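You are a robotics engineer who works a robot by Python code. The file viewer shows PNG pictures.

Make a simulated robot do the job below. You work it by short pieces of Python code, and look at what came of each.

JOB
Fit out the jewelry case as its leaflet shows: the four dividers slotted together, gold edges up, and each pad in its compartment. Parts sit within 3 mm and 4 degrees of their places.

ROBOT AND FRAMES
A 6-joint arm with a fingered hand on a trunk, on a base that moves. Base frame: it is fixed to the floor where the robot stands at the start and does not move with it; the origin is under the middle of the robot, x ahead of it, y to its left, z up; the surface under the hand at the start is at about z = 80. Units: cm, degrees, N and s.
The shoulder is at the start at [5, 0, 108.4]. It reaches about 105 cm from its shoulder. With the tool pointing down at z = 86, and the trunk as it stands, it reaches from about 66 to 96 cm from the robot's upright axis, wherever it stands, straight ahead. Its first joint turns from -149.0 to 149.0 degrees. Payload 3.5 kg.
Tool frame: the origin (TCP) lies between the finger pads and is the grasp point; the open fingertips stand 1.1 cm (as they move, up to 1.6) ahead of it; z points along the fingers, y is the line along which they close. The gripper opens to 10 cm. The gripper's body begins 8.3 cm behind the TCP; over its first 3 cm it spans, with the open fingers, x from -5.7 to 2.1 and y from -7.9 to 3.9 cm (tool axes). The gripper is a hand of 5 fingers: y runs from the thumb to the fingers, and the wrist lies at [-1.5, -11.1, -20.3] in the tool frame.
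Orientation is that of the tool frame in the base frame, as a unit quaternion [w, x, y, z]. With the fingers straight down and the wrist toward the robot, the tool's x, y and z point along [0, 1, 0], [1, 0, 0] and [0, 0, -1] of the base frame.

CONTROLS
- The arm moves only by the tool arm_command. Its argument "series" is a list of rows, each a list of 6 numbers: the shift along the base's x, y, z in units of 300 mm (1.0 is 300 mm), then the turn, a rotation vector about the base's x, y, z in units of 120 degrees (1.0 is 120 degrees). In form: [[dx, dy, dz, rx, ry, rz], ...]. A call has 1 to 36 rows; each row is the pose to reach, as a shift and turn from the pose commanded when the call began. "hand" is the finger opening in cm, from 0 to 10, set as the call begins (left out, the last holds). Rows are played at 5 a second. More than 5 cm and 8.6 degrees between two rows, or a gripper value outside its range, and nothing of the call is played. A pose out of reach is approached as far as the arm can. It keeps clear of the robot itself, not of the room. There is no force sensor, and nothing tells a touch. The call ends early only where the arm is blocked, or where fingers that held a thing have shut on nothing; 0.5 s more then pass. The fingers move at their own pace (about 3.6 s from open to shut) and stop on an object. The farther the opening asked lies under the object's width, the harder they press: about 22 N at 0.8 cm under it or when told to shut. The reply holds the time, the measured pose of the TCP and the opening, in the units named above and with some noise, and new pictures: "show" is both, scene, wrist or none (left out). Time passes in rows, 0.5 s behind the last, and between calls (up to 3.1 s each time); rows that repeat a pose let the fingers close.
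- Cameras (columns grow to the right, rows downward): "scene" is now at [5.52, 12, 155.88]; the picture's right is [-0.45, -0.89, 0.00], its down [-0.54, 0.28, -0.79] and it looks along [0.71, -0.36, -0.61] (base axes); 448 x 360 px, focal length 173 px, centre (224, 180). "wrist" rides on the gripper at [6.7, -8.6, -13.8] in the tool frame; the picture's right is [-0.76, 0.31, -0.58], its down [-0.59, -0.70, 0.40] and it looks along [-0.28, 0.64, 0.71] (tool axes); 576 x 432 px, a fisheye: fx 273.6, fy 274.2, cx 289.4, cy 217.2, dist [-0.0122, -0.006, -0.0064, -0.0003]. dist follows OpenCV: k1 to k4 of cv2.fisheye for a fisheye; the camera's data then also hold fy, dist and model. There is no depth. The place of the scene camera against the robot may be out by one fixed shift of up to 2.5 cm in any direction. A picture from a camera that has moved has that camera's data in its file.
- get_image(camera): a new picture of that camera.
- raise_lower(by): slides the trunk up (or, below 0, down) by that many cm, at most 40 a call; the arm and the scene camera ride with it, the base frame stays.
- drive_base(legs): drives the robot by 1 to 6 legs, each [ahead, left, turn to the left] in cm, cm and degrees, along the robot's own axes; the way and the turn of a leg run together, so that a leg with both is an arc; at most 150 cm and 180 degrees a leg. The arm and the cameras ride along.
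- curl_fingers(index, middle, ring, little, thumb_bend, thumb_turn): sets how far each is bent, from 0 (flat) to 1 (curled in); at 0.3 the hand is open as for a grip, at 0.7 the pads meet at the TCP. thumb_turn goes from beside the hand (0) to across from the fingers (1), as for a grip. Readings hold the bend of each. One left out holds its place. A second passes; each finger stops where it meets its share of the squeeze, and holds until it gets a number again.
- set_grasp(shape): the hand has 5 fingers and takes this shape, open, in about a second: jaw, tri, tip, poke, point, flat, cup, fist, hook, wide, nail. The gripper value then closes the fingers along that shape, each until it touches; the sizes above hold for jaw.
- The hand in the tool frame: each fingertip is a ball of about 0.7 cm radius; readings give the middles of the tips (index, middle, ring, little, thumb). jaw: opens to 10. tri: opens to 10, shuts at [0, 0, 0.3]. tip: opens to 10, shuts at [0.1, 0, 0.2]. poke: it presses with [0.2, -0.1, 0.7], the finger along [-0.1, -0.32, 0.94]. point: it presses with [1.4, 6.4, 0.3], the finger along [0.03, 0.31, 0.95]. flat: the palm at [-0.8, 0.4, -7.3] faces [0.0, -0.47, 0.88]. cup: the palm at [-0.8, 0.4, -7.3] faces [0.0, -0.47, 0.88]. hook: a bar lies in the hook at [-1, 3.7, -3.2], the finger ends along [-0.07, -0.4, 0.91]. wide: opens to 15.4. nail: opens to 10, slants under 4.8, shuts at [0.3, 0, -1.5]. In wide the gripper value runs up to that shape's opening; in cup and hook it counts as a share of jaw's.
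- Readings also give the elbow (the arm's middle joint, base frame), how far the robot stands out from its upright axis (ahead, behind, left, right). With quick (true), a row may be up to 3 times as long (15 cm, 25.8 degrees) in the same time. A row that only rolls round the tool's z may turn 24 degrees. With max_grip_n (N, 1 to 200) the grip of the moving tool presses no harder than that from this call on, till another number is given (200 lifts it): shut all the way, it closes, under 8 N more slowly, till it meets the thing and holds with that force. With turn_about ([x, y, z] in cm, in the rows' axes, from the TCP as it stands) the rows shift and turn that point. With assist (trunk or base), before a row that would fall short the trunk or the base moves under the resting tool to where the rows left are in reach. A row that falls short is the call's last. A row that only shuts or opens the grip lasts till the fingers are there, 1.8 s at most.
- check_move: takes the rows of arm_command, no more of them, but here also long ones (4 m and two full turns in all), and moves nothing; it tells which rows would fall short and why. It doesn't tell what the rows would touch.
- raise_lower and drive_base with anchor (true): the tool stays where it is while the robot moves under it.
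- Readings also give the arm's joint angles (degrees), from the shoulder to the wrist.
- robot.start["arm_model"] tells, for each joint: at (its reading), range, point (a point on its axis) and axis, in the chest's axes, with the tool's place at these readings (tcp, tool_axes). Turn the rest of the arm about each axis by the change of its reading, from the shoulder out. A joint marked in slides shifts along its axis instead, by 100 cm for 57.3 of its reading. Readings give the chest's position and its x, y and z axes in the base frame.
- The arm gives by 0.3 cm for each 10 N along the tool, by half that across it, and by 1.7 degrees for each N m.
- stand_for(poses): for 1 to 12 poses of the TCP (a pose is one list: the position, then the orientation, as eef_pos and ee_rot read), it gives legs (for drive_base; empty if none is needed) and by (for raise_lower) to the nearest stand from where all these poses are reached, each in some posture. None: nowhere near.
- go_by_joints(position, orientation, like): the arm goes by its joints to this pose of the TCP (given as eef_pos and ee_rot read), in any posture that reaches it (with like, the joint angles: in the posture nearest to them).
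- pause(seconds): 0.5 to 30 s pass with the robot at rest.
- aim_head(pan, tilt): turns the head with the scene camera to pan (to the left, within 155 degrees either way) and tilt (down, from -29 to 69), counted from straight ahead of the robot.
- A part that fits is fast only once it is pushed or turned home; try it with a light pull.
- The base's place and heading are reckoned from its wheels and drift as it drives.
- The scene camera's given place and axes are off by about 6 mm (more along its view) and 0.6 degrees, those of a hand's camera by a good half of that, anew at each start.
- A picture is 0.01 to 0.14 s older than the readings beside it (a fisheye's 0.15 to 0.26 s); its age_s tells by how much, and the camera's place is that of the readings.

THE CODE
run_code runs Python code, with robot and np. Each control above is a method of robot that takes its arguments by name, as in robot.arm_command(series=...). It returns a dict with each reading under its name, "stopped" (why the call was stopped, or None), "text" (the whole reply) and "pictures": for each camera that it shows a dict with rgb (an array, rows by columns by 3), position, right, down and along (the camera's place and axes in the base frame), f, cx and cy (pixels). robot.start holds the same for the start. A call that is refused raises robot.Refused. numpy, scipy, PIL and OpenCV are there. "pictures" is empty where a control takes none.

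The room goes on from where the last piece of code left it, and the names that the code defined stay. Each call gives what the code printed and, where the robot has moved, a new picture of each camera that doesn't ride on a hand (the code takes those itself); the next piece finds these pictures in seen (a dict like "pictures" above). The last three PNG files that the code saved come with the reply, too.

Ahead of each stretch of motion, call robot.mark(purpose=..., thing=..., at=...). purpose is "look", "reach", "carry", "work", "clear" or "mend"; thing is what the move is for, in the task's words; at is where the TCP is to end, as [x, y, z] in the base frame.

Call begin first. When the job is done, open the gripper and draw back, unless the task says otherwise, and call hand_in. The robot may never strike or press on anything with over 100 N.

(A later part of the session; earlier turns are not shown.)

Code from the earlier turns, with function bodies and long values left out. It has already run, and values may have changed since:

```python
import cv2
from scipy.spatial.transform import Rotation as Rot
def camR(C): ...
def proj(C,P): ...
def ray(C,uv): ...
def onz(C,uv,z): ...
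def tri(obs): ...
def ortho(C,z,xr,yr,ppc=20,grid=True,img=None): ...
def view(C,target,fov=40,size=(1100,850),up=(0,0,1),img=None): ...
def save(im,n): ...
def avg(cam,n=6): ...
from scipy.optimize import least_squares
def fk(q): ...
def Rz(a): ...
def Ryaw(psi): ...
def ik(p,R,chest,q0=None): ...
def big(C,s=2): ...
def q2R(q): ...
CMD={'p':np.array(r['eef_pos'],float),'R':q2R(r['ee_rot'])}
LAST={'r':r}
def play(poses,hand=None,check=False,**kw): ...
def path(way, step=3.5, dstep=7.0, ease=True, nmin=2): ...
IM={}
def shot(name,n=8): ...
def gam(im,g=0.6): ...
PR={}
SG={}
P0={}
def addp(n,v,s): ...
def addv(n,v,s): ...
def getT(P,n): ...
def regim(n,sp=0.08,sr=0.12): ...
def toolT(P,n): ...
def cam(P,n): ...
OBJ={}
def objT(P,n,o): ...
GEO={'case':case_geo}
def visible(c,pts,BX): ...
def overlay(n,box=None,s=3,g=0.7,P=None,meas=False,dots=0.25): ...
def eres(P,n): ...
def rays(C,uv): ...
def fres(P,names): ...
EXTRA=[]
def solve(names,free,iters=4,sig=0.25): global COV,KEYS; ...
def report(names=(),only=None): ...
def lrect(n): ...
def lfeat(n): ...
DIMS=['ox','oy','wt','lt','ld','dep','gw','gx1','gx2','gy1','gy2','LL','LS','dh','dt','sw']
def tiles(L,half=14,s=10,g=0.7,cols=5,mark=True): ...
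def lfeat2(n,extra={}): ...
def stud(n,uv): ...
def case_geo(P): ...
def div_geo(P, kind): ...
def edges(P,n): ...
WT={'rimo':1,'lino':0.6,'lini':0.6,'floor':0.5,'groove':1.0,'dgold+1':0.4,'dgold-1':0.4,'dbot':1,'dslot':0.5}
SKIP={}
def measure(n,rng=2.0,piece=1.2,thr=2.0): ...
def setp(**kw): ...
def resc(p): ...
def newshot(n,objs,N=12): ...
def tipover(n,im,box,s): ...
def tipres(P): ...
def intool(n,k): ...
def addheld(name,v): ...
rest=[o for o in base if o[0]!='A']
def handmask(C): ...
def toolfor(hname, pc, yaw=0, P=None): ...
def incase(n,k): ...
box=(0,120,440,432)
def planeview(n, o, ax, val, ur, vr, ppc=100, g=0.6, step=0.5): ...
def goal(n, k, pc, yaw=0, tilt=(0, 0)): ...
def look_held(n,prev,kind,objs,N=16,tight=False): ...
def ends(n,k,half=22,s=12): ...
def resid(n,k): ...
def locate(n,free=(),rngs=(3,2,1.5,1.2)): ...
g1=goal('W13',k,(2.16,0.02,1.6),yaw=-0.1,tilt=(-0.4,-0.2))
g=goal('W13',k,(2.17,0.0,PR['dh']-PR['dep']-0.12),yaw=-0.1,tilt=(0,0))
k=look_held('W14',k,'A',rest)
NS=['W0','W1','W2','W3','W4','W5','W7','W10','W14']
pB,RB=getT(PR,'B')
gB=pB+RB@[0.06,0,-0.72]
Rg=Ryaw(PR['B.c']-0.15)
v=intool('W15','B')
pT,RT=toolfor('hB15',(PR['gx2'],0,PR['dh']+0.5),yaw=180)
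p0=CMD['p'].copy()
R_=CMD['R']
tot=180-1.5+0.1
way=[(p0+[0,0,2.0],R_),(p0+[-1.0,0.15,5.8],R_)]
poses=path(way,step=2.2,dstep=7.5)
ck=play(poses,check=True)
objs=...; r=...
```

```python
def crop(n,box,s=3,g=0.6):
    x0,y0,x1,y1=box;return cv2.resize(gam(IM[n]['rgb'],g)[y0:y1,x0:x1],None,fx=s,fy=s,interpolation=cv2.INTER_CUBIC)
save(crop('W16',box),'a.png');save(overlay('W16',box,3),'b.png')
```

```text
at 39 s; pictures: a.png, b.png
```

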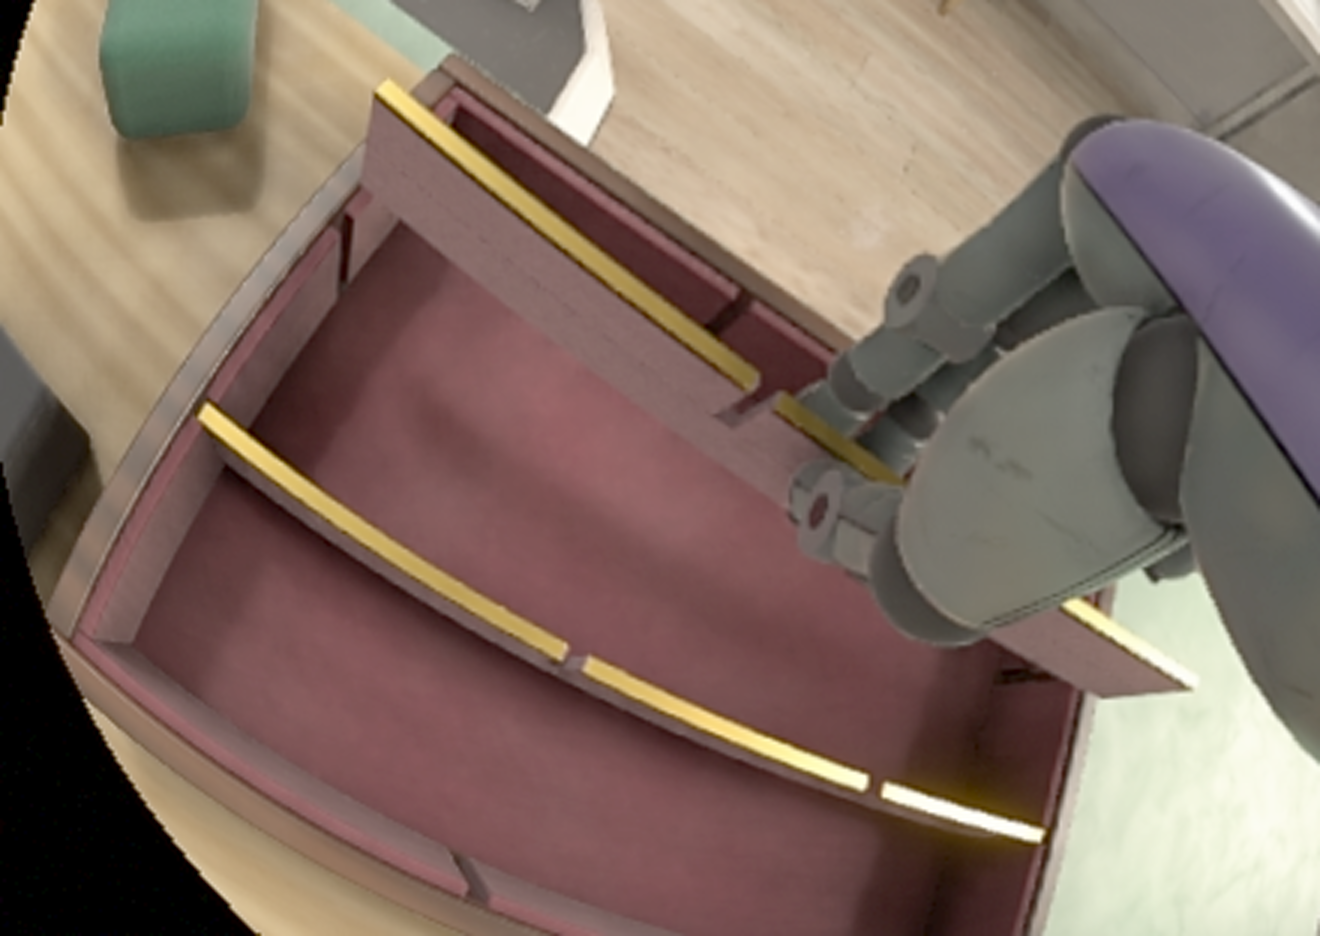

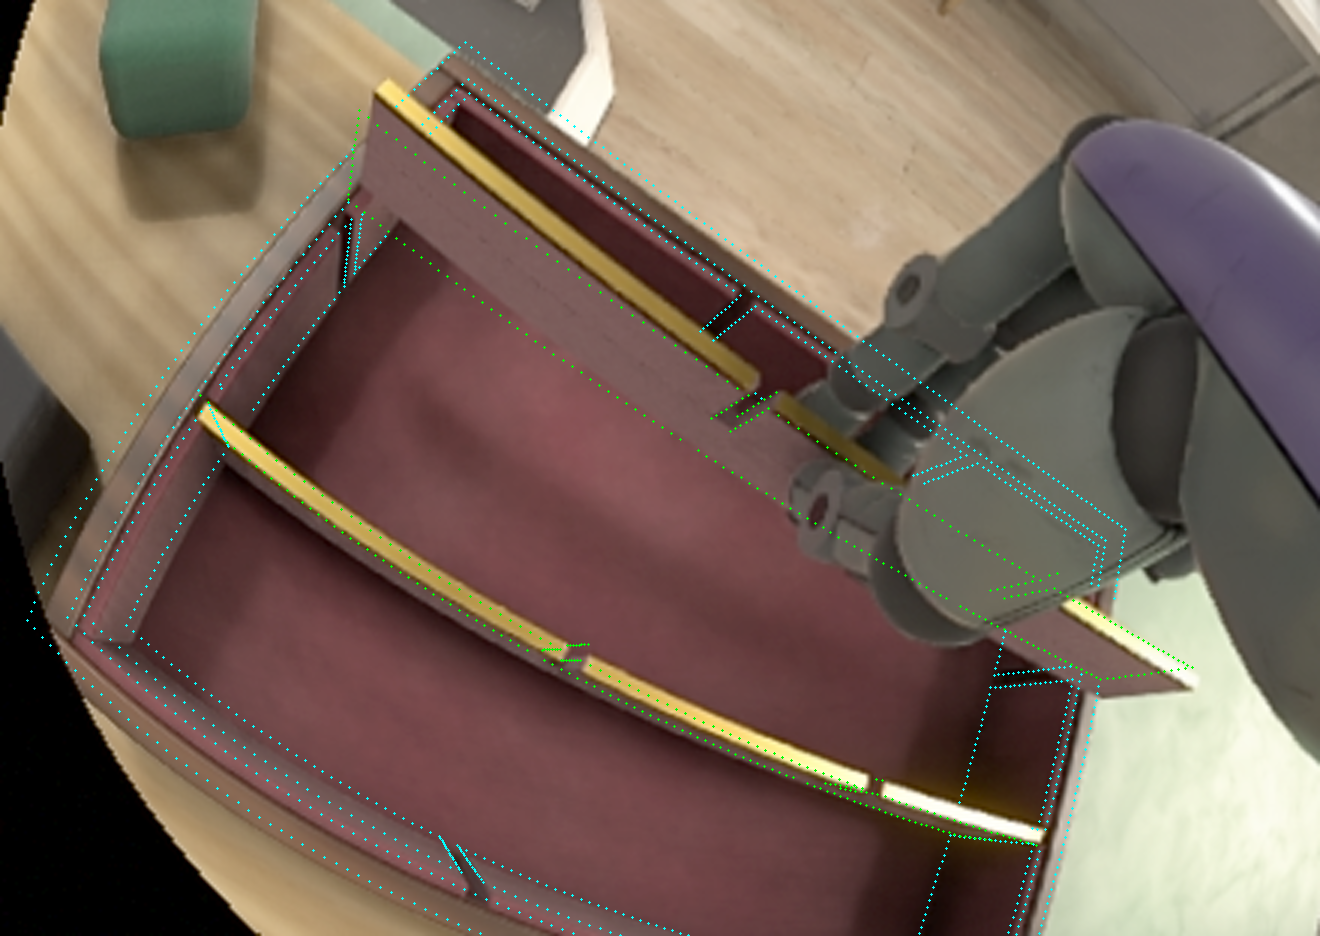

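```python
def maninit(n,pts,free,box=(0,120,440,432),s=3):
    keys=[f+'.'+c for f in free for c in 'xyzabc']
    def f(x):
        P=dict(PR);P.update(zip(keys,x));C=cam(P,n);o=[]
        for k,q,uv in pts:
            p,R=objT(P,n,[a for a in OBJ[n] if a[0]==k][0]);o.append(proj(C,p+R@np.array(q))-((np.array(uv)+.5)/s-.5+box[:2]))
        return np.r_[np.concatenate(o),[(a-P0[k])/SG[k] for k,a in zip(keys,x)]]
    res=least_squares(f,[PR[k] for k in keys]);PR.update(zip(keys,res.x));print(res.x,res.fun[:2*len(pts)])
def refine(n,free,rngs=(2,1.5,1.2,1.2)):
    for rng in rngs: measure(n,rng);solve(['W2','W3','W4',n],[n]+list(free),iters=3)
    report([n]);pt,Rt=toolT(PR,n)
    print('tool vs cmd',pt-IM[n]['cp'],np.degrees(Rot.from_matrix(Rt@IM[n]['cR'].T).as_rotvec()))
regim('W16',0.5,0.5)
ox,oy,dep,LL,dh,t=PR['ox'],PR['oy'],PR['dep'],PR['LL'],PR['dh'],PR['dt']/2;ix,iy=ox-PR['wt'],oy-PR['wt'];jx,jy=ix-PR['lt'],iy-PR['lt']
for c in 'xyz': SG['hB16.'+c]=1
maninit('W16',[('case',(-ox,-oy,0),(450,53)),('case',(ix,-iy,-0.1),(74,638)),('case',(jx,-jy,-dep),(133,642)),('case',(PR['gx1'],12.3,-0.2),(1044,835)),('case',(PR['gx1'],-12.3,-0.2),(203,408)),('case',(PR['gx1'],PR['gy2'],-0.2),(576,659)),('case',(jx,PR['gy2'],-dep),(461,856)),('case',(-ix,PR['gy2'],-0.15),(749,295)),
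 ('hB16',(-t,LL,0),(374,95)),('hB16',(-t,LL,-dh),(361,184)),('hB16',(-t,-LL,0),(1194,688)),('hB16',(-t,-LL,-dh),(1103,699))],['W16','hB16'])
refine('W16',['hB16']);incase('W16','hB16');resid('W16','hB16')
save(overlay('W16',box,3),'b.png');save(ends('W16','hB16'),'a.png')
```

```text
[-0.15 -0.03  0.06 -0.45  0.   -1.04 -0.23 -0.26  0.7   0.01 -1.07 -0.83] [ 1.47  0.03 -0.24  0.91 -0.43  0.89  0.45  0.49 -0.2  -0.54  0.53 -0.79 -1.33 -1.48 -0.46  0.97  0.07 -0.19 -0.1   0.32  0.29  0.21 -0.31 -0.4 ]
hB16 [-0.2  -0.17  0.66 -0.1  -0.43 -1.14] +- [0.01 0.02 0.03 0.17 0.23 0.07]
W16 [-0.21  0.02  0.01 -0.25 -0.35 -1.18] +- [0.01 0.01 0.01 0.07 0.1  0.03]

{'W16': (222, 0.22)}
tool vs cmd [-0.15  0.15  0.13] [-0.31 -0.19 -0.94]
hB16 in case [-3.34  0.11  4.26] [  0.1   -0.28 176.36] bottom ends [ -4.14 -12.18   0.82] [-2.58 12.39  0.78]
(120, 'dgold-1') [-1.22, -1.16, -0.61, -0.03, 0.1]
(121, 'dbot') [-0.85, -0.02, 0.06, 0.12]
(123, 'dbot') [0.02, -0.04]
(124, 'dgold-1') [-0.0, 0.07, 0.02, 0.11, -0.01, 0.04, 0.05, 0.08]
(125, 'dbot') [0.1, -0.05, -0.11, -0.14, -0.05, 0.06, 0.06, 0.07]
(126, 'dend-1-1') [0.26, -0.07, -0.09]
(127, 'dend-1+1') [0.04, -0.0, -0.01]
(130, 'dslot') [-0.07]
(131, 'dslot') [-0.02]
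(142, 'dslot') [-0.05]
at 39 s; pictures: b.png, a.png
```

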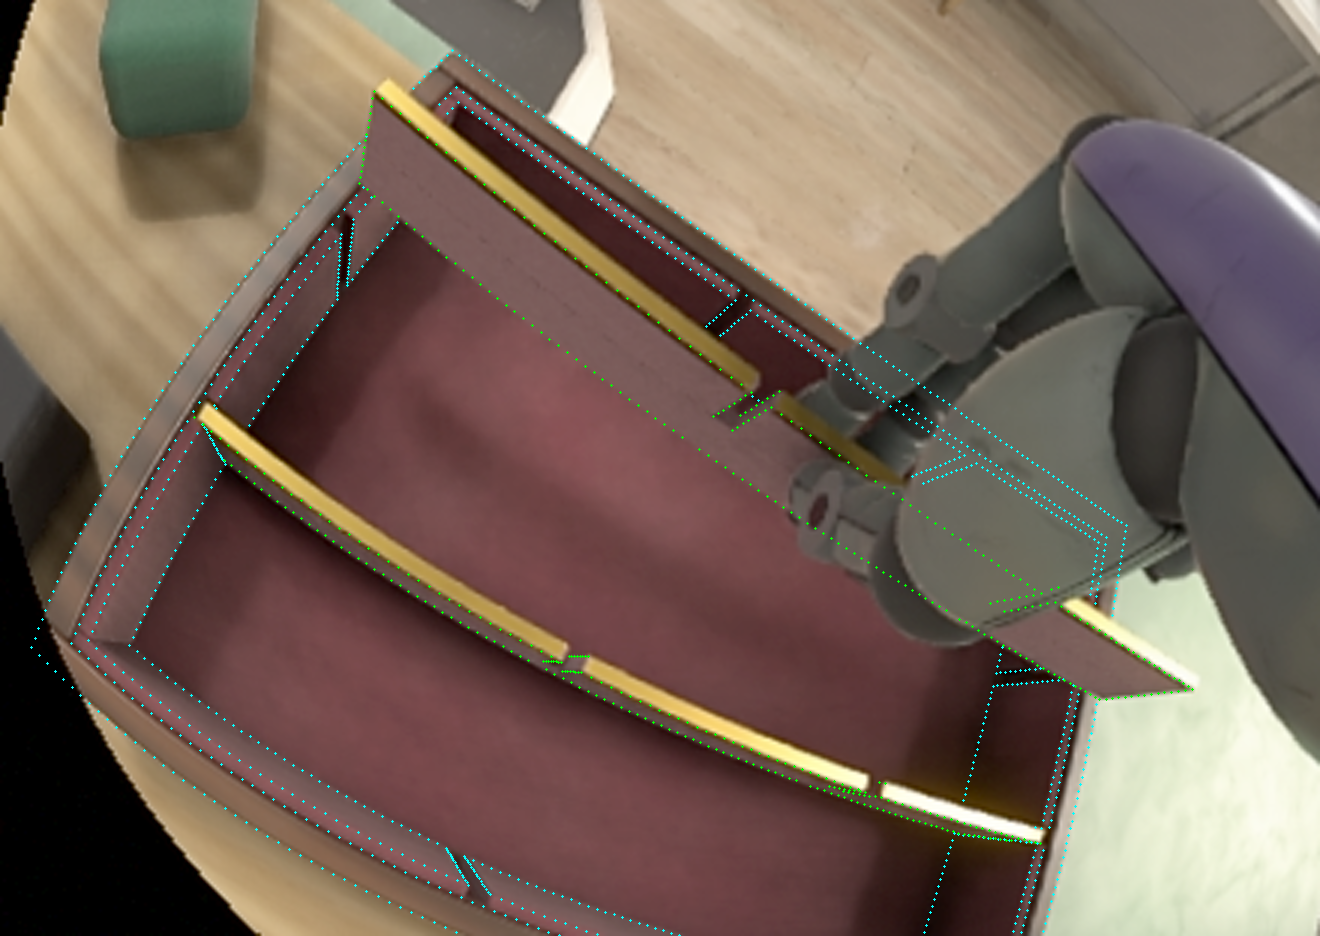

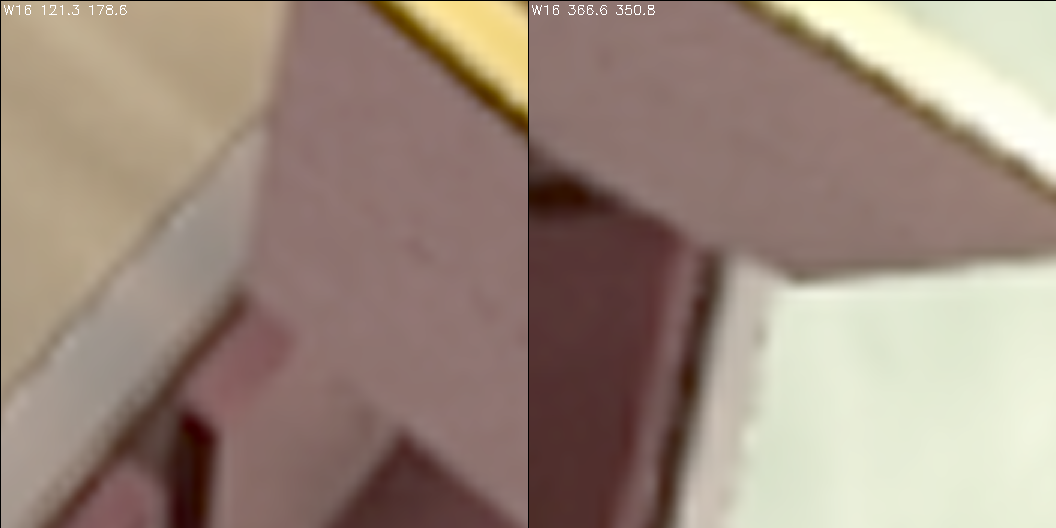

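```python
_dg=div_geo
def div_geo(P,kind):
    E,B=_dg(P,kind)
    return [(e[0],e[1],e[2],e[3],(0,0,1.)) if e[0].startswith('dgold') else e for e in E],B
for kk in 'ABCD': GEO[kk]=(lambda P,k=kk:div_geo(P,k))
WT['dgold+1']=WT['dgold-1']=0.6
NS=['W0','W1','W2','W3','W4','W5','W7','W10','W14','W15','W16']
for rng in (2,1.5,1.2):
    for n in NS: measure(n,rng)
    solve(NS,NS+['mount','case','A','B','C','D','hA7','hA10','hB16','Ain','fs','dcx','dcy']+DIMS,iters=2)
report(NS);incase('W16','hB16');incase('W10','hA10');resid('W16','hB16');resid('W16','case')
```

```text
mount [-0.14  0.26 -0.14  0.08 -0.21 -0.06] +- [0.08 0.06 0.12 0.1  0.08 0.1 ]
W0 [-0.14  0.4   0.11 -0.12 -0.   -0.25] +- [0.04 0.04 0.04 0.07 0.07 0.05]
W1 [-0.03 -0.14  0.03  0.08 -0.1   0.09] +- [0.06 0.05 0.05 0.07 0.08 0.06]
W2 [ 0.04  0.06 -0.1  -0.08 -0.1  -0.01] +- [0.06 0.06 0.06 0.07 0.07 0.06]
W3 [ 0.06  0.18 -0.12  0.01 -0.02 -0.07] +- [0.03 0.03 0.03 0.05 0.05 0.04]
case [72.21  6.45 86.   -0.1  -0.04 -9.33] +- [0.06 0.09 0.13 0.06 0.08 0.1 ]
A [87.04  4.34 84.63  0.06 -0.43 -9.31] +- [0.06 0.09 0.13 0.09 0.26 0.11]
B [92.46  3.47 84.66  0.04 -0.21 -9.27] +- [0.06 0.08 0.13 0.07 0.3  0.11]
C [ 81.56 -22.52  84.73   0.    -1.04  -9.15] +- [0.08 0.14 0.15 0.1  0.53 0.17]
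D [ 87.51 -23.55  84.65   0.01  -1.01  -9.23] +- [0.08 0.11 0.15 0.1  0.6  0.19]
W4 [-0.04 -0.02 -0.04 -0.02 -0.03  0.01] +- [0.03 0.03 0.03 0.05 0.05 0.05]
W5 [-0.01 -0.11 -0.13 -0.01  0.07 -0.08] +- [0.03 0.03 0.03 0.05 0.05 0.05]
hA7 [-0.07 -0.24  0.44 -0.1  -0.59  1.2 ] +- [0.05 0.08 0.12 0.2  0.25 0.14]
W7 [ 0.13  0.07  0.13  0.09 -0.04 -0.04] +- [0.03 0.03 0.03 0.05 0.05 0.04]
hA10 [-0.1  -0.26  0.42  0.36 -1.72  3.02] +- [0.06 0.08 0.13 0.2  0.24 0.13]
W10 [-0.13 -0.01 -0.    0.04  0.11  0.21] +- [0.03 0.03 0.03 0.05 0.05 0.04]
W14 [-0.   -0.11  0.06 -0.03  0.07 -0.05] +- [0.03 0.03 0.03 0.05 0.05 0.04]
Ain [ 2.26  0.01 -0.53 -0.01  0.8  -0.03] +- [0.01 0.02 0.04 0.08 0.16 0.04]
W15 [-0.03  0.05  0.12 -0.04  0.04  0.08] +- [0.03 0.04 0.04 0.06 0.06 0.06]
hB16 [-0.21 -0.17  0.5   0.07 -0.69 -1.17] +- [0.06 0.08 0.12 0.18 0.25 0.13]
W16 [-0.17  0.04 -0.   -0.37 -0.28 -1.25] +- [0.11 0.17 0.03 0.13 0.19 0.05]
fs=-0.001(0.001) dcx=0.201(0.285) dcy=0.303(0.273) ox=9.172(0.013) oy=13.160(0.019) wt=0.832(0.006) lt=0.334(0.005) ld=0.111(0.009) dep=3.882(0.015) gw=0.496(0.006) gx1=2.192(0.009) gx2=-3.310(0.007) gy1=5.830(0.011) gy2=-2.584(0.011) LL=12.284(0.023) LS=8.258(0.114) dh=3.303(0.018) dt=0.416(0.017) sw=0.499(0.015)
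{'W0': (384, 0.2), 'W1': (107, 0.19), 'W2': (170, 0.33), 'W3': (380, 0.14), 'W4': (175, 0.12), 'W5': (153, 0.13), 'W7': (256, 0.1), 'W10': (263, 0.1), 'W14': (222, 0.14), 'W15': (57, 0.09), 'W16': (221, 0.11)}
hB16 in case [-3.31  0.14  4.1 ] [  0.37  -0.53 176.35] bottom ends [ -4.12 -12.14   0.88] [-2.56 12.38  0.72]
hA10 in case [ 2.06 -0.05  3.3 ] [ 0.13 -1.27  0.23] bottom ends [ 2.08 12.24  0.03] [  2.18 -12.32  -0.03]
(120, 'dgold-1') [-0.28, -0.19, -0.06, -0.09]
(121, 'dbot') [0.5, -0.17, -0.09, -0.01]
(123, 'dbot') [-0.07, -0.08]
(124, 'dgold-1') [0.17, 0.13, 0.11, 0.08, 0.02, -0.0, -0.03, -0.13]
(125, 'dbot') [0.07, -0.08, -0.16, -0.15, -0.03, 0.1, 0.09, 0.13]
(126, 'dend-1-1') [0.07, -0.04, 0.02]
(127, 'dend-1+1') [0.08, -0.02, -0.04]
(130, 'dslot') [-0.06]
(131, 'dslot') [-0.15]
(142, 'dslot') [0.05]
(0, 'rimo') [-0.28, -0.4, -0.0, 0.09, 0.07, -0.09, -0.07, -0.09, -0.12, -0.13, -0.14]
(1, 'rimo') [0.27, -0.23, -0.24, -0.25, -0.12, -0.11, -0.02, 0.01, 0.03, -0.04, 0.06]
(2, 'lino') [0.1, 0.14, 0.1, 0.14, 0.08, 0.02, 0.17, 0.12, 0.13, 0.0]
(3, 'lino') [-0.46, -0.28, -0.46, -0.2, -0.84, -0.45, -0.17, -0.27, -0.41]
(4, 'lini') [-0.17, -0.17, -0.16, -0.18, -0.06, -0.14, -0.14, -0.01]
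(6, 'lini') [-0.16, -0.05]
(11, 'floor') [0.12, 0.03]
(12, 'lini') [-0.26, -0.04, 0.0, 0.04]
(13, 'floor') [0.11, 0.16, 0.12]
(14, 'lini') [0.26, 0.06, -0.18, -0.15, -0.15]
(15, 'floor') [0.03, 0.1, 0.08, 0.07, 0.04]
(16, 'groove') [-0.44, -0.26, -0.0]
(18, 'groove') [-0.47]
(20, 'groove') [0.13, 0.1, -0.18]
(22, 'groove') [0.1]
(24, 'rimo') [-0.06, -0.17, -0.15, -0.17, -0.15]
(25, 'rimo') [-0.15, 0.01, -0.03, -0.01, 0.11]
(26, 'lino') [-0.73, -0.59, -0.54, -0.48, -0.58, -0.33, -0.31, -0.27]
(27, 'lino') [-0.12, -0.03, 0.06, -0.02, 0.13, 0.05]
(28, 'lini') [0.34, 0.29, 0.22, 0.19, 0.18, 0.06, 0.0, 0.29]
(29, 'floor') [0.07, 0.0, -0.16, -0.15, -0.16, -0.06, 0.03, 0.04]
(30, 'lini') [0.33]
(31, 'floor') [0.01, -0.08, 0.04, 0.04, 0.08]
(36, 'lini') [-0.14, -0.12, 0.13, 0.02]
(37, 'floor') [-0.53, 0.59]
(38, 'lini') [-0.1, -0.07]
(39, 'floor') [-0.92, -0.52]
(40, 'groove') [-0.46]
(42, 'groove') [-0.1, -0.07, 0.07]
(44, 'groove') [-0.0, -0.19]
(46, 'groove') [-0.48, -0.35, -0.45]
at 39 s; pictures: none, as the robot has not moved
```

```python
for n in ['W0','W1','W2']: SKIP[n]=tuple((kk,'dgol') for kk in 'ABCD')
def look_held(n,prevn,prev,kind,objs,N=16):
    k='h'+kind+n[1:];addv(k,[PR[prev+'.'+c] for c in 'xyzabc'],[.15,.15,.15,2,3,2])
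    newshot(n,objs+[(k,kind,'tool')],N)
    addv(n,[PR[prevn+'.'+c] for c in 'xyzabc'],[.2]*3+[.3]*3)
    locate(n,[k]);incase(n,k);return k
g=goal('W16','hB16',(PR['gx2'],0,PR['dh']+0.15),yaw=180,tilt=(0,0));print(g[0]-CMD['p'])
r=play(path([g],nmin=3))
k=look_held('W17','W16','hB16','B',objs)
save(overlay('W17',box,3),'a.png');save(ends('W17',k),'b.png')
```

```text
[-0.01 -0.15 -0.65]
t 40.0 rows 3 stopped None pos [68.8, 6.66, 88.84] err [-0.02 -0.01  0.01] [-0.3   0.25  0.09] gap 0.17 q [-26.7, 81.2, 0.0, 16.9, 20.9, -111.6, -144.0] chest z 121.23
leaflet points 0
hB17 [-0.22 -0.17  0.51  0.03 -0.77 -1.18] +- [0.01 0.02 0.02 0.16 0.19 0.08]
W17 [-0.09  0.23  0.02 -0.18 -0.18 -0.42] +- [0.01 0.01 0.01 0.06 0.08 0.02]

{'W17': (223, 0.1)}
tool vs cmd [-0.13  0.12  0.03] [-0.52  0.12 -0.36] tips [ 0.76  0.41  0.22 -0.83  0.45  0.31  0.02 -0.89  0.21]
hB17 in case [-3.32 -0.05  3.37] [   0.1    -0.32 -179.36] bottom ends [ -3.2  -12.34   0.09] [-3.47 12.22  0.04]
at 40 s; pictures: scene, a.png, b.png
```

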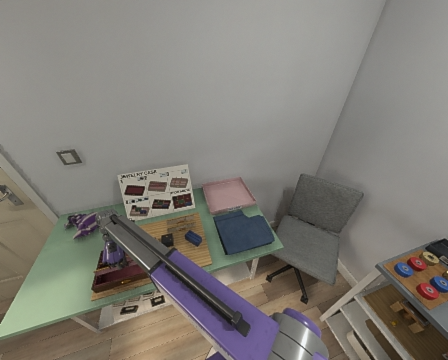

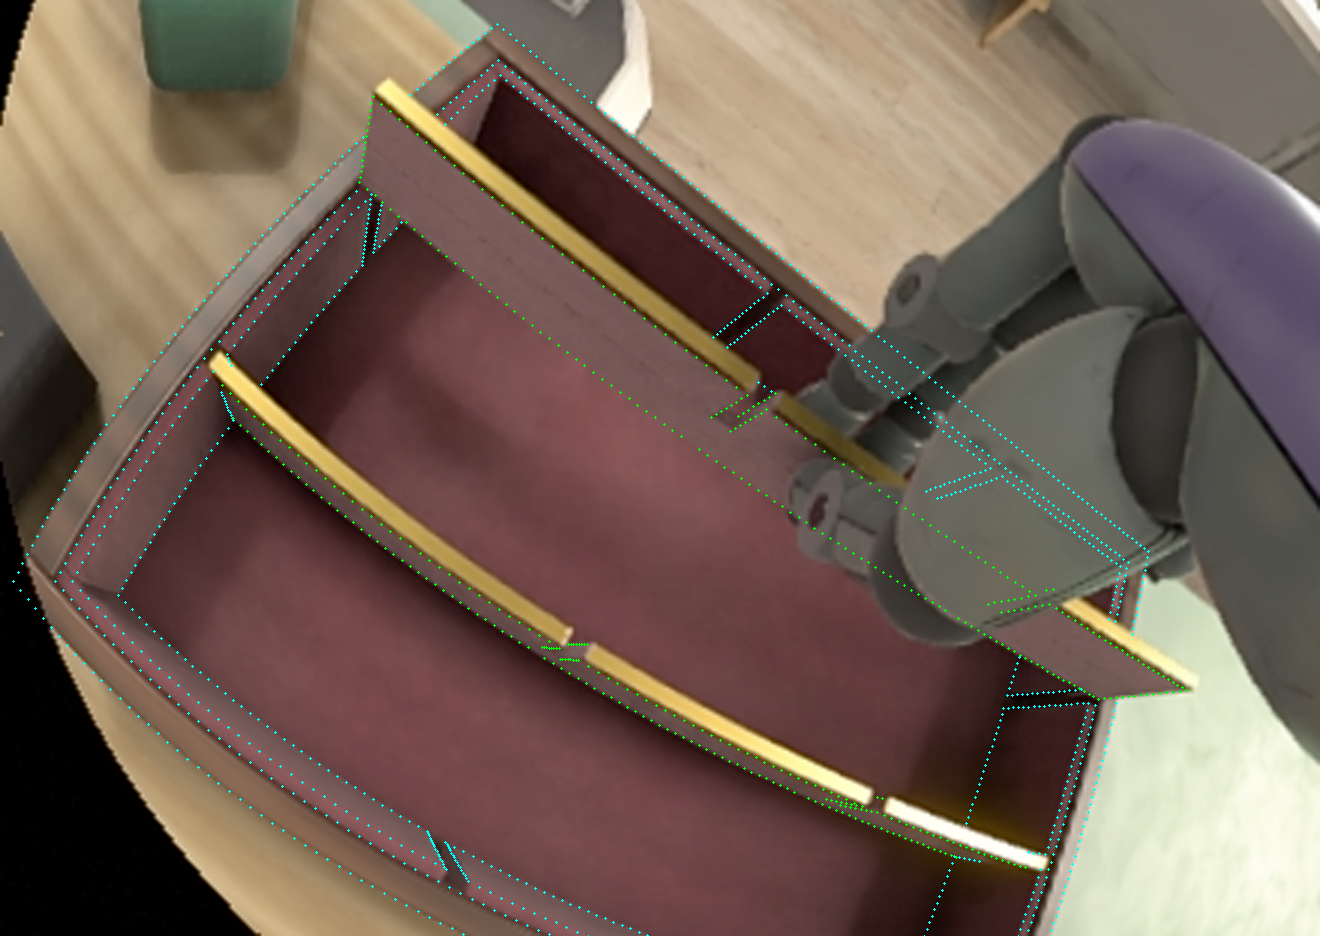

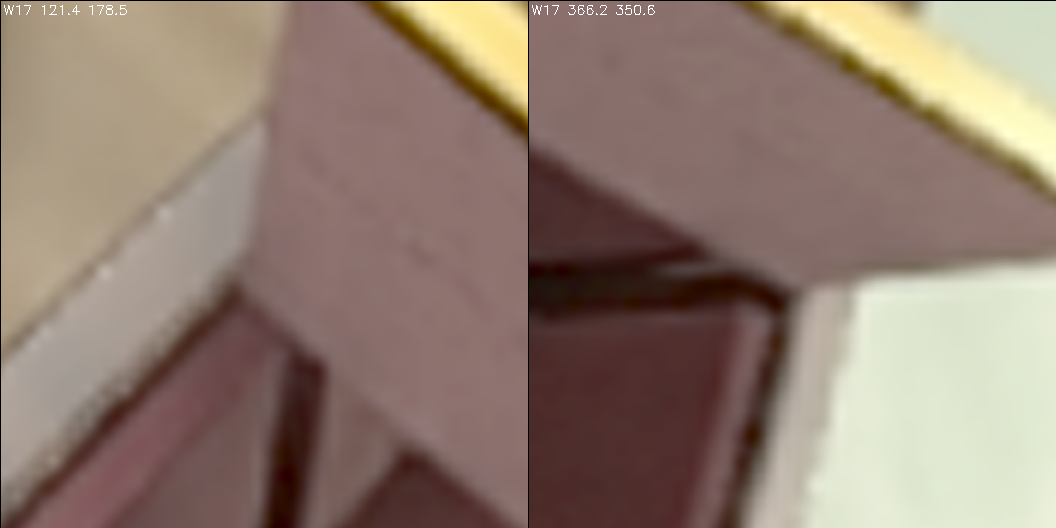

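```python
g=goal('W17',k,(PR['gx2']+0.015,0,PR['dh']+0.0),yaw=180,tilt=(0,-0.3));print(g[0]-CMD['p'])
r=play(path([g],nmin=2))
k=look_held('W18','W17',k,'B',objs)
save(ends('W18',k),'b.png')
```

```text
[ 0.03  0.05 -0.07]
t 40.6 rows 2 stopped None pos [68.82, 6.79, 88.79] err [-0.03  0.06  0.03] [-0.32  0.2   0.25] gap 0.17 q [-26.6, 81.2, 0.0, 16.9, 21.2, -111.1, -143.7] chest z 121.23
leaflet points 0
hB18 [-0.22 -0.18  0.51  0.12 -0.73 -1.12] +- [0.01 0.02 0.02 0.16 0.19 0.07]
W18 [-0.13 -0.06  0.14  0.03 -0.21  0.38] +- [0.01 0.01 0.01 0.08 0.08 0.03]

{'W18': (214, 0.14)}
tool vs cmd [-0.17  0.08  0.1 ] [-0.06 -0.07  0.53] tips [ 0.76  0.41  0.22 -0.83  0.45  0.31  0.02 -0.89  0.21]
hB18 in case [-3.33 -0.04  3.38] [  -0.4    -0.15 -179.06] bottom ends [ -3.14 -12.3   -0.01] [-3.55 12.27  0.16]
at 41 s; pictures: scene, b.png
```

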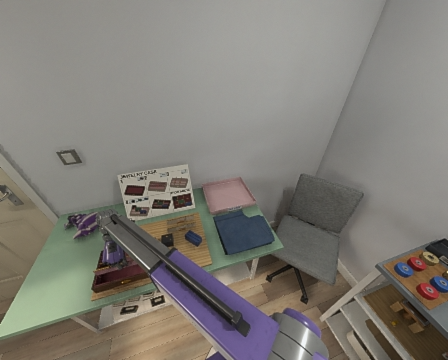

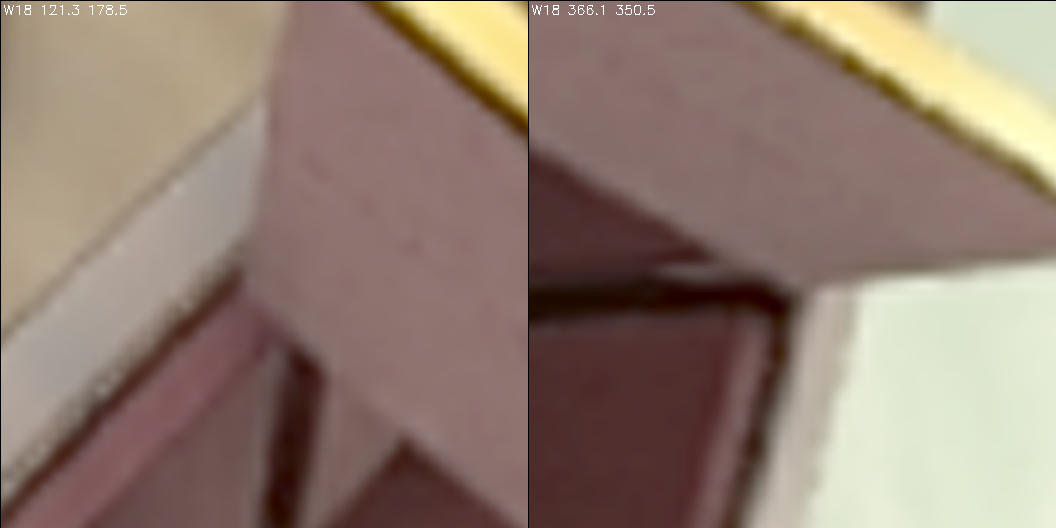

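```python
x=robot.get_image(camera='wrist');print({a:b for a,b in x.items() if a!='pictures'},x['pictures']['wrist']['age_s'])
k2=look_held('W19','W18',k,'B',objs)
print(IM['W19']['position'],IM['W18']['position'],np.abs(IM['W19']['rgb'].astype(float)-IM['W18']['rgb']).mean())
```

```text
{'stopped': None, 'text': 'taken', 'taken': ''} 0.172
leaflet points 0
hB19 [-0.22 -0.18  0.51  0.12 -0.72 -1.12] +- [0.01 0.02 0.02 0.16 0.19 0.07]
W19 [-0.12 -0.02  0.06 -0.53  0.01  0.43] +- [0.01 0.01 0.01 0.06 0.08 0.02]

{'W19': (221, 0.1)}
tool vs cmd [-0.15  0.12  0.03] [-0.62  0.16  0.58] tips [ 0.76  0.41  0.22 -0.83  0.45  0.31  0.02 -0.89  0.21]
hB19 in case [-3.33  0.01  3.3 ] [   0.2    -0.27 -179.  ] bottom ends [ -3.13 -12.29   0.04] [-3.56 12.28 -0.04]
[ 76.37  -0.94 102.55] [ 76.37  -0.94 102.55] 1.211307227366255
at 41 s; pictures: none, as the robot has not moved
```

```python
def settle():
    r=robot.pause(seconds=0.5);LAST['r']=r
    print('t',r['t'],'err',np.array(r['eef_pos'])-CMD['p'],np.degrees(Rot.from_matrix(q2R(r['ee_rot'])@CMD['R'].T).as_rotvec()),r['finger_gap'])
settle()
k=look_held('W20','W19',k2,'B',objs)
save(ends('W20',k),'b.png')
```

```text
t 41.1 err [-0.03  0.06  0.02] [-0.32  0.2   0.25] 0.17
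leaflet points 0
hB20 [-0.21 -0.18  0.5   0.06 -0.71 -1.16] +- [0.01 0.02 0.03 0.17 0.19 0.08]
W20 [-0.08 -0.    0.04 -0.26 -0.21 -0.03] +- [0.01 0.01 0.01 0.06 0.08 0.02]

{'W20': (226, 0.1)}
tool vs cmd [-0.11  0.14 -0.01] [-0.33 -0.04  0.13] tips [ 0.76  0.41  0.22 -0.83  0.45  0.31  0.02 -0.89  0.21]
hB20 in case [-3.29  0.03  3.26] [  -0.19   -0.11 -179.49] bottom ends [ -3.19 -12.24  -0.08] [-3.41 12.32 -0.  ]
at 41 s; pictures: scene, b.png
```

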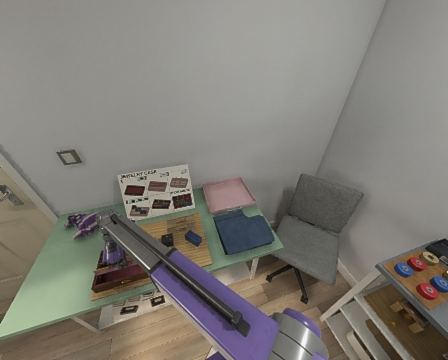

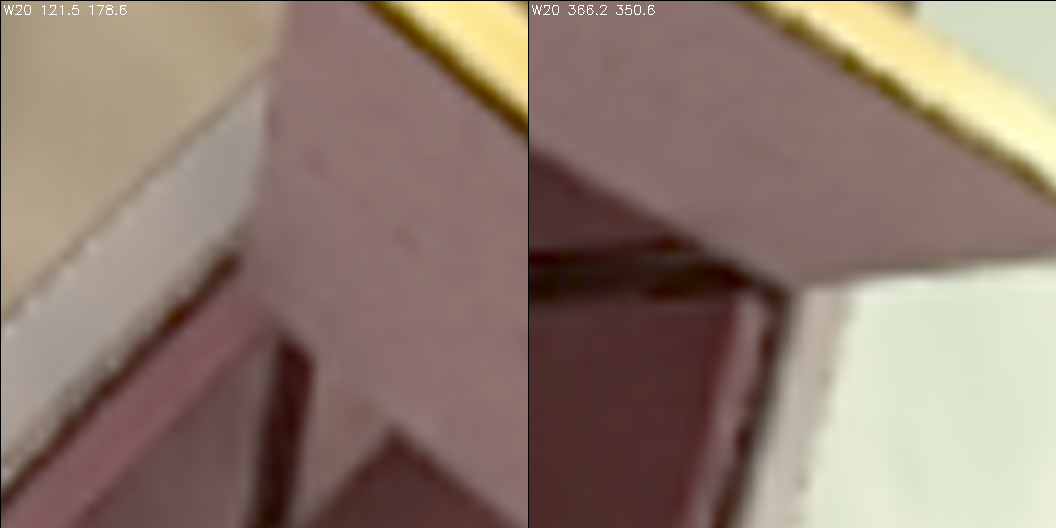

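```python
robot.mark(purpose='work',thing='far long divider (into its grooves)',at=[68.85,6.7,85.0])
g1=goal('W20',k,(PR['gx2'],0.0,PR['dh']-0.06),yaw=180,tilt=(-0.1,-0.15))
g2=goal('W20',k,(PR['gx2'],0.0,PR['dh']-0.8),yaw=180,tilt=(-0.1,-0.15));print(g1[0]-CMD['p'])
r=play([g1,(g1[0]*0.85+g2[0]*0.15,g1[1]),(g1[0]*0.5+g2[0]*0.5,g1[1]),g2]);settle()
k=look_held('W21','W20',k,'B',objs)
save(ends('W21',k),'b.png')
```

```text
[-0.02 -0.02 -0.02]
t 42.2 rows 4 stopped None pos [68.74, 6.74, 88.04] err [-0.09  0.04  0.03] [-0.07  0.14  0.28] gap 0.19 q [-26.6, 80.6, 0.0, 16.9, 21.4, -110.6, -143.5] chest z 121.23
t 42.7 err [-0.06  0.05  0.04] [-0.09 -0.02  0.28] 0.19
leaflet points 0
hB21 [-0.22 -0.17  0.51  0.12 -0.73 -1.09] +- [0.02 0.02 0.03 0.18 0.19 0.09]
W21 [-0.11  0.11 -0.01 -0.24 -0.01 -0.09] +- [0.01 0.01 0.01 0.06 0.07 0.02]

{'W21': (228, 0.1)}
tool vs cmd [-0.13  0.17  0.  ] [-0.29  0.    0.12] tips [ 0.76  0.41  0.22 -0.83  0.45  0.31  0.02 -0.89  0.21]
hB21 in case [-3.33  0.01  2.52] [  -0.06   -0.22 -179.95] bottom ends [ -3.33 -12.27  -0.79] [-3.36 12.3  -0.77]
at 43 s; pictures: scene, b.png
```

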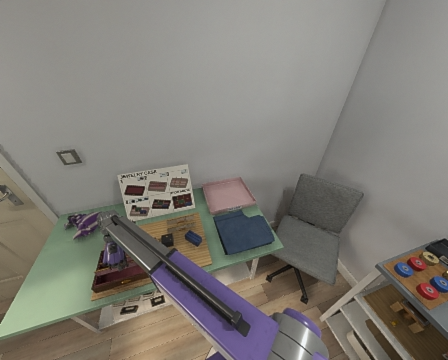

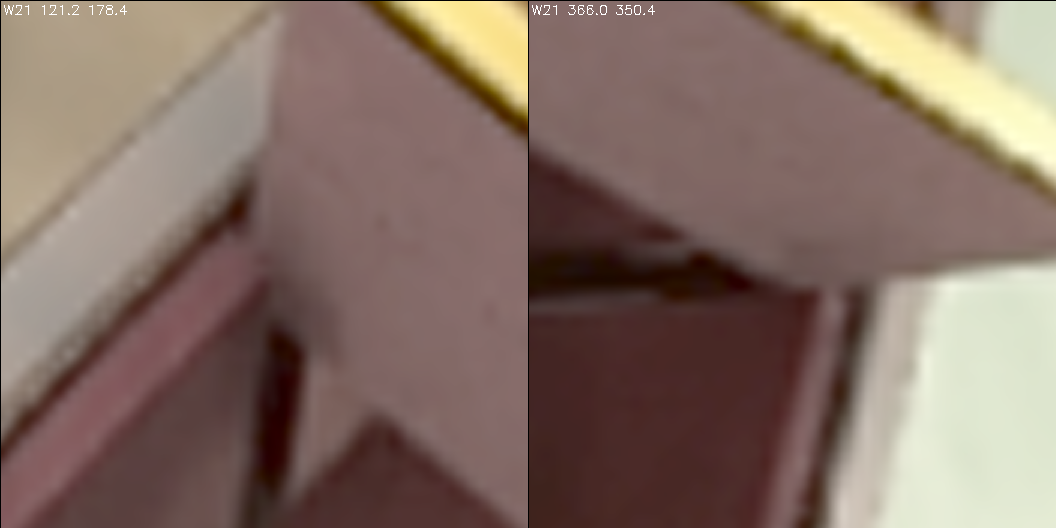

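```python
g=goal('W21',k,(PR['gx2'],0.0,PR['dh']-PR['dep']-0.05),yaw=180,tilt=(0,0));print(g[0]-CMD['p'])
r=play(path([g],step=0.8))
k=look_held('W22','W21',k,'B',objs)
save(crop('W22',(0,80,440,432)),'b.png');save(overlay('W22',(0,80,440,432),3),'a.png')
```

```text
[ 0.02 -0.02 -3.15]
t 44.2 rows 6 stopped None pos [68.89, 6.69, 84.93] err [0.04 0.01 0.07] [-0.24  0.13  0.33] gap 0.21 q [-26.6, 78.3, 0.0, 17.3, 20.7, -108.3, -144.3] chest z 121.23
leaflet points 0
hB22 [-0.21 -0.18  0.52  1.47 -0.86 -0.8 ] +- [0.06 0.04 0.1  0.37 0.31 0.18]
W22 [-0.06  0.18 -0.07 -0.21 -0.03 -0.04] +- [0.   0.01 0.01 0.05 0.06 0.03]

{'W22': (204, 0.12)}
tool vs cmd [-0.09  0.12  0.16] [-0.52  0.02  0.23] tips [ 0.76  0.41  0.22 -0.83  0.45  0.31  0.02 -0.89  0.21]
hB22 in case [-3.26 -0.02 -0.46] [   1.58   -0.11 -179.6 ] bottom ends [ -3.18 -12.39  -3.43] [-3.35 12.17 -4.1 ]
at 44 s; pictures: scene, b.png, a.png
```

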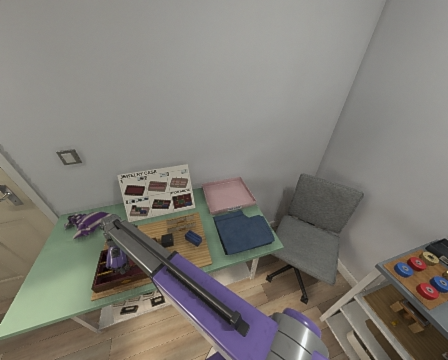

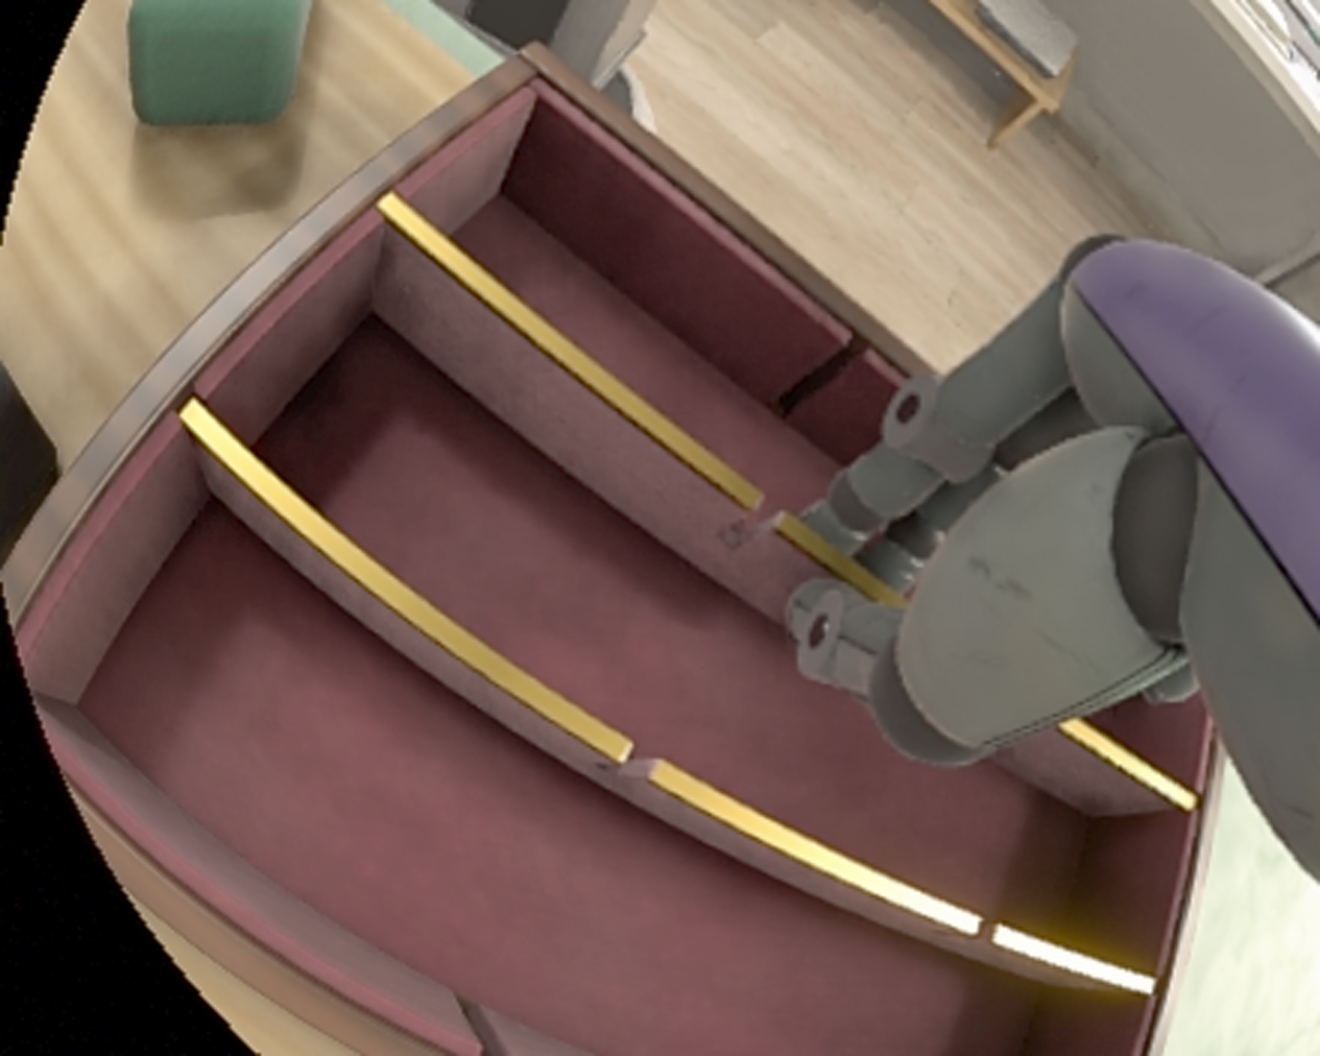

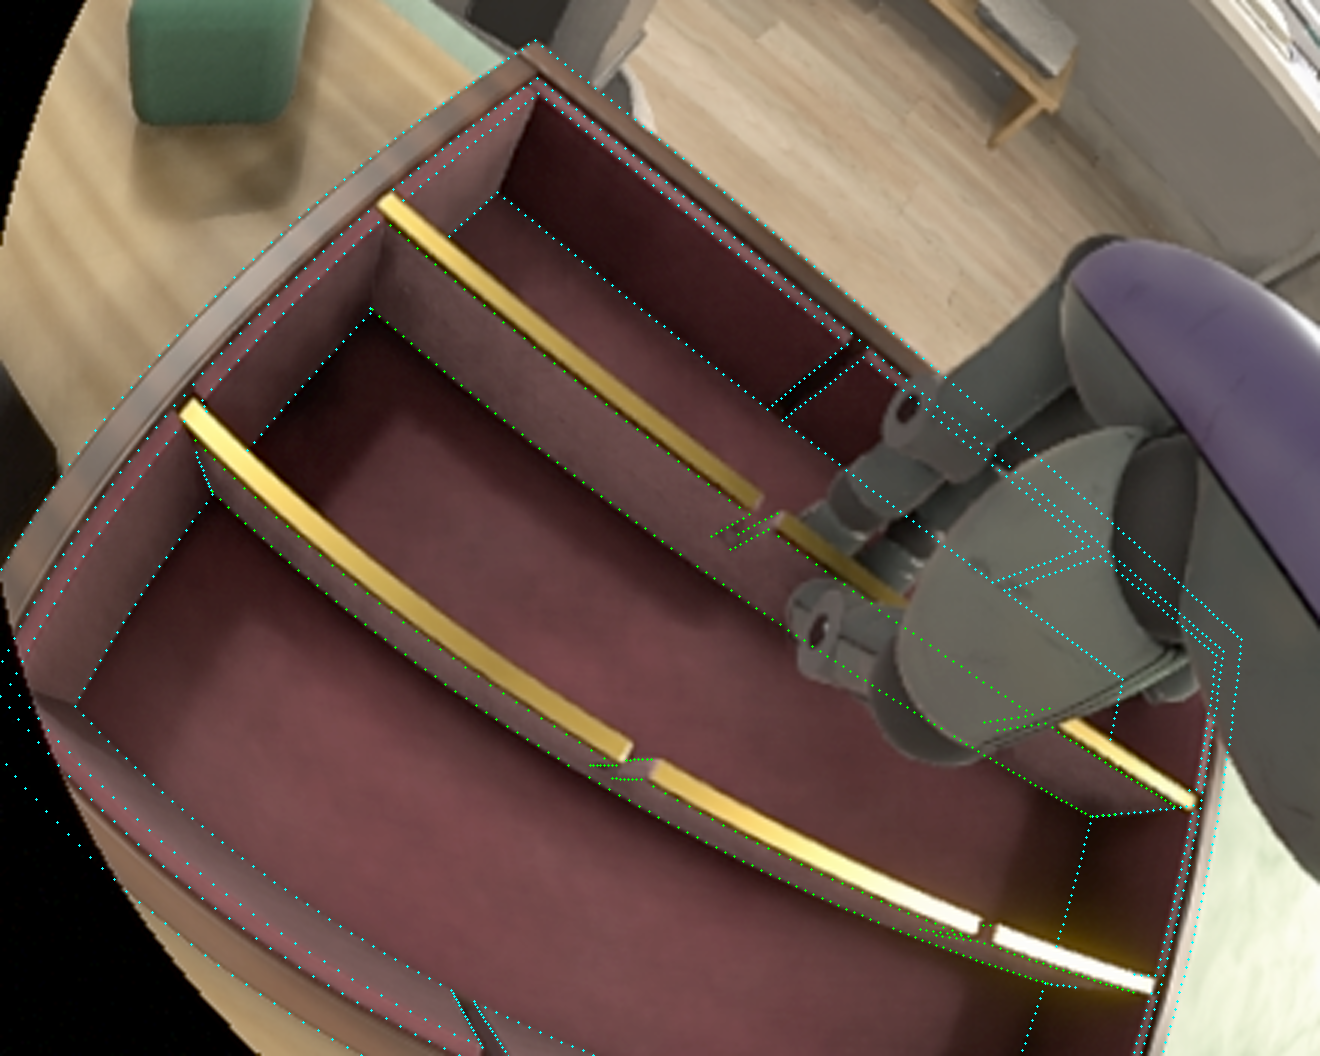

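```python
addv('Bin',[PR['gx2'],0,PR['dh']-PR['dep'],0,0,180],[.05,.05,.1,.1,.7,.2]);addv('Ain',[PR['gx1']+0.02,0,PR['dh']-PR['dep'],0,0,0],[.05,.05,.1,.1,.7,.2])
for kk,xx in (('C',81.67),('D',87.58)): setp(**{kk+'_x':xx,kk+'_z':84.63,kk+'_b':0,kk+'_c':-9.3,kk+'_y':PR[kk+'.y']})
pC,RC=getT(PR,'C');gC=pC+RC@[0.08,0.35,-0.62];print(gC)
robot.mark(purpose='clear',thing='far long divider',at=[float(x) for x in CMD['p']+[0,0,3.5]])
r=play([(CMD['p'],CMD['R'])],hand=2.4)
robot.mark(purpose='reach',thing='near short divider',at=[float(x) for x in gC])
def yawof(R): return np.degrees(np.arctan2(R[1,1],R[0,1]))
p0=CMD['p'].copy();y0=yawof(CMD['R']);y1=-9.45;print(y0)
way=[(p0+[0,0,3.0],CMD['R'])]
for f in (0.15,0.35,0.55,0.75,0.92):
    p=p0+(gC-p0)*f;p[2]=89.7;way.append((p,Ryaw(y0+(y1-y0)*f)))
way+=[(gC+[0,0,3.0],Ryaw(y1)),(gC,Ryaw(y1))]
poses=path(way,step=2.0,dstep=7.8)
ck=play(poses,check=True);print(ck['text'])
if ck['text'].startswith('every row'):
    r=play(poses)
    objs=[('case','case','w'),('Ain','A','case'),('Bin','B','case'),('C','C','w'),('D','D','w')]
    newshot('W23',objs);save(overlay('W23',box,3),'a.png');save(crop('W23',(0,0,576,432),2),'b.png')
```

```text
[ 81.81 -22.19  84.01]
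t 45.9 rows 1 stopped None pos [68.93, 6.68, 84.88] err [0.08 0.   0.02] [-0.24  0.13  0.24] gap 2.27 q [-26.6, 78.3, 0.0, 17.3, 20.7, -108.2, -144.3] chest z 121.23
171.6425228756538
would fall short: row 26, 27, 28 (row 26: joint 3 at its end (1 is at the shoulder); short by 1.1 cm and 198.0 degrees; another posture of the arm reaches the last pose; with assist the robot looks for a place from which the rows are in reach)
fingertips at the last pose, as now bent (base frame): [[83.7, -21.6, 83.7], [83.5, -23.4, 83.6], [79.7, -24.3, 88.2], [79.7, -25.2, 89.0], [79.8, -21.8, 83.7]]
at 46 s; pictures: scene
```

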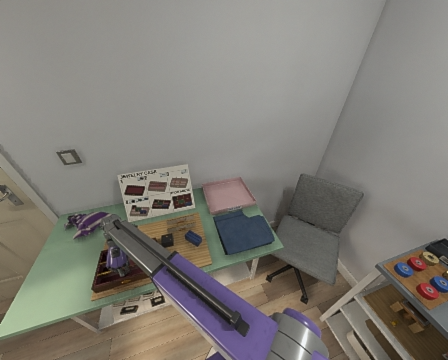

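```python
def play(poses,hand=None,check=False,**kw):
    rows=[];prev=np.zeros(3)
    for p,R in poses:
        rv=np.degrees(Rot.from_matrix(R@CMD['R'].T).as_rotvec());a=np.linalg.norm(rv)
        if a>1e-6:
            alt=rv*(a-360)/a
            if np.linalg.norm(alt-prev)<np.linalg.norm(rv-prev): rv=alt
        prev=rv;rows.append([float(x) for x in np.r_[(p-CMD['p'])/30,rv/120]])
    if check: return robot.check_move(series=rows)
    if hand is not None: kw['hand']=hand
    r=robot.arm_command(series=rows,**kw)
    LAST['r']=r
    CMD['p'],CMD['R']=np.array(poses[-1][0],float),poses[-1][1]
    e=np.array(r['eef_pos'])-CMD['p']; er=np.degrees(Rot.from_matrix(q2R(r['ee_rot'])@CMD['R'].T).as_rotvec())
    print('t',r['t'],'rows',len(rows),'stopped',r['stopped'],'pos',r['eef_pos'],'err',e,er,'gap',r['finger_gap'],'q',r['joint angles'],'chest z',r['chest position'][2])
    return r
ck=play(poses,check=True);print(ck['text'])
if ck['text'].startswith('every row'):
    r=play(poses);settle()
    objs=[('case','case','w'),('Ain','A','case'),('Bin','B','case'),('C','C','w'),('D','D','w')]
    newshot('W23',objs);save(overlay('W23',box,3),'a.png');save(crop('W23',(0,0,576,432),2),'b.png')
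```

```text
every row is in reach
fingertips at the last pose, as now bent (base frame): [[83.7, -21.6, 83.7], [83.5, -23.4, 83.6], [79.7, -24.3, 88.2], [79.7, -25.2, 89.0], [79.8, -21.8, 83.7]]
t 52.1 rows 28 stopped None pos [81.62, -22.17, 83.96] err [-0.19  0.02 -0.05] [ 0.24 -0.1  -0.12] gap 2.27 q [-5.6, 74.2, 0.0, 7.9, -14.0, -38.8, 23.2] chest z 121.21
t 52.6 err [-0.17  0.01 -0.05] [ 0.24 -0.1  -0.12] 2.27
leaflet points 23
at 53 s; pictures: scene, a.png, b.png
```

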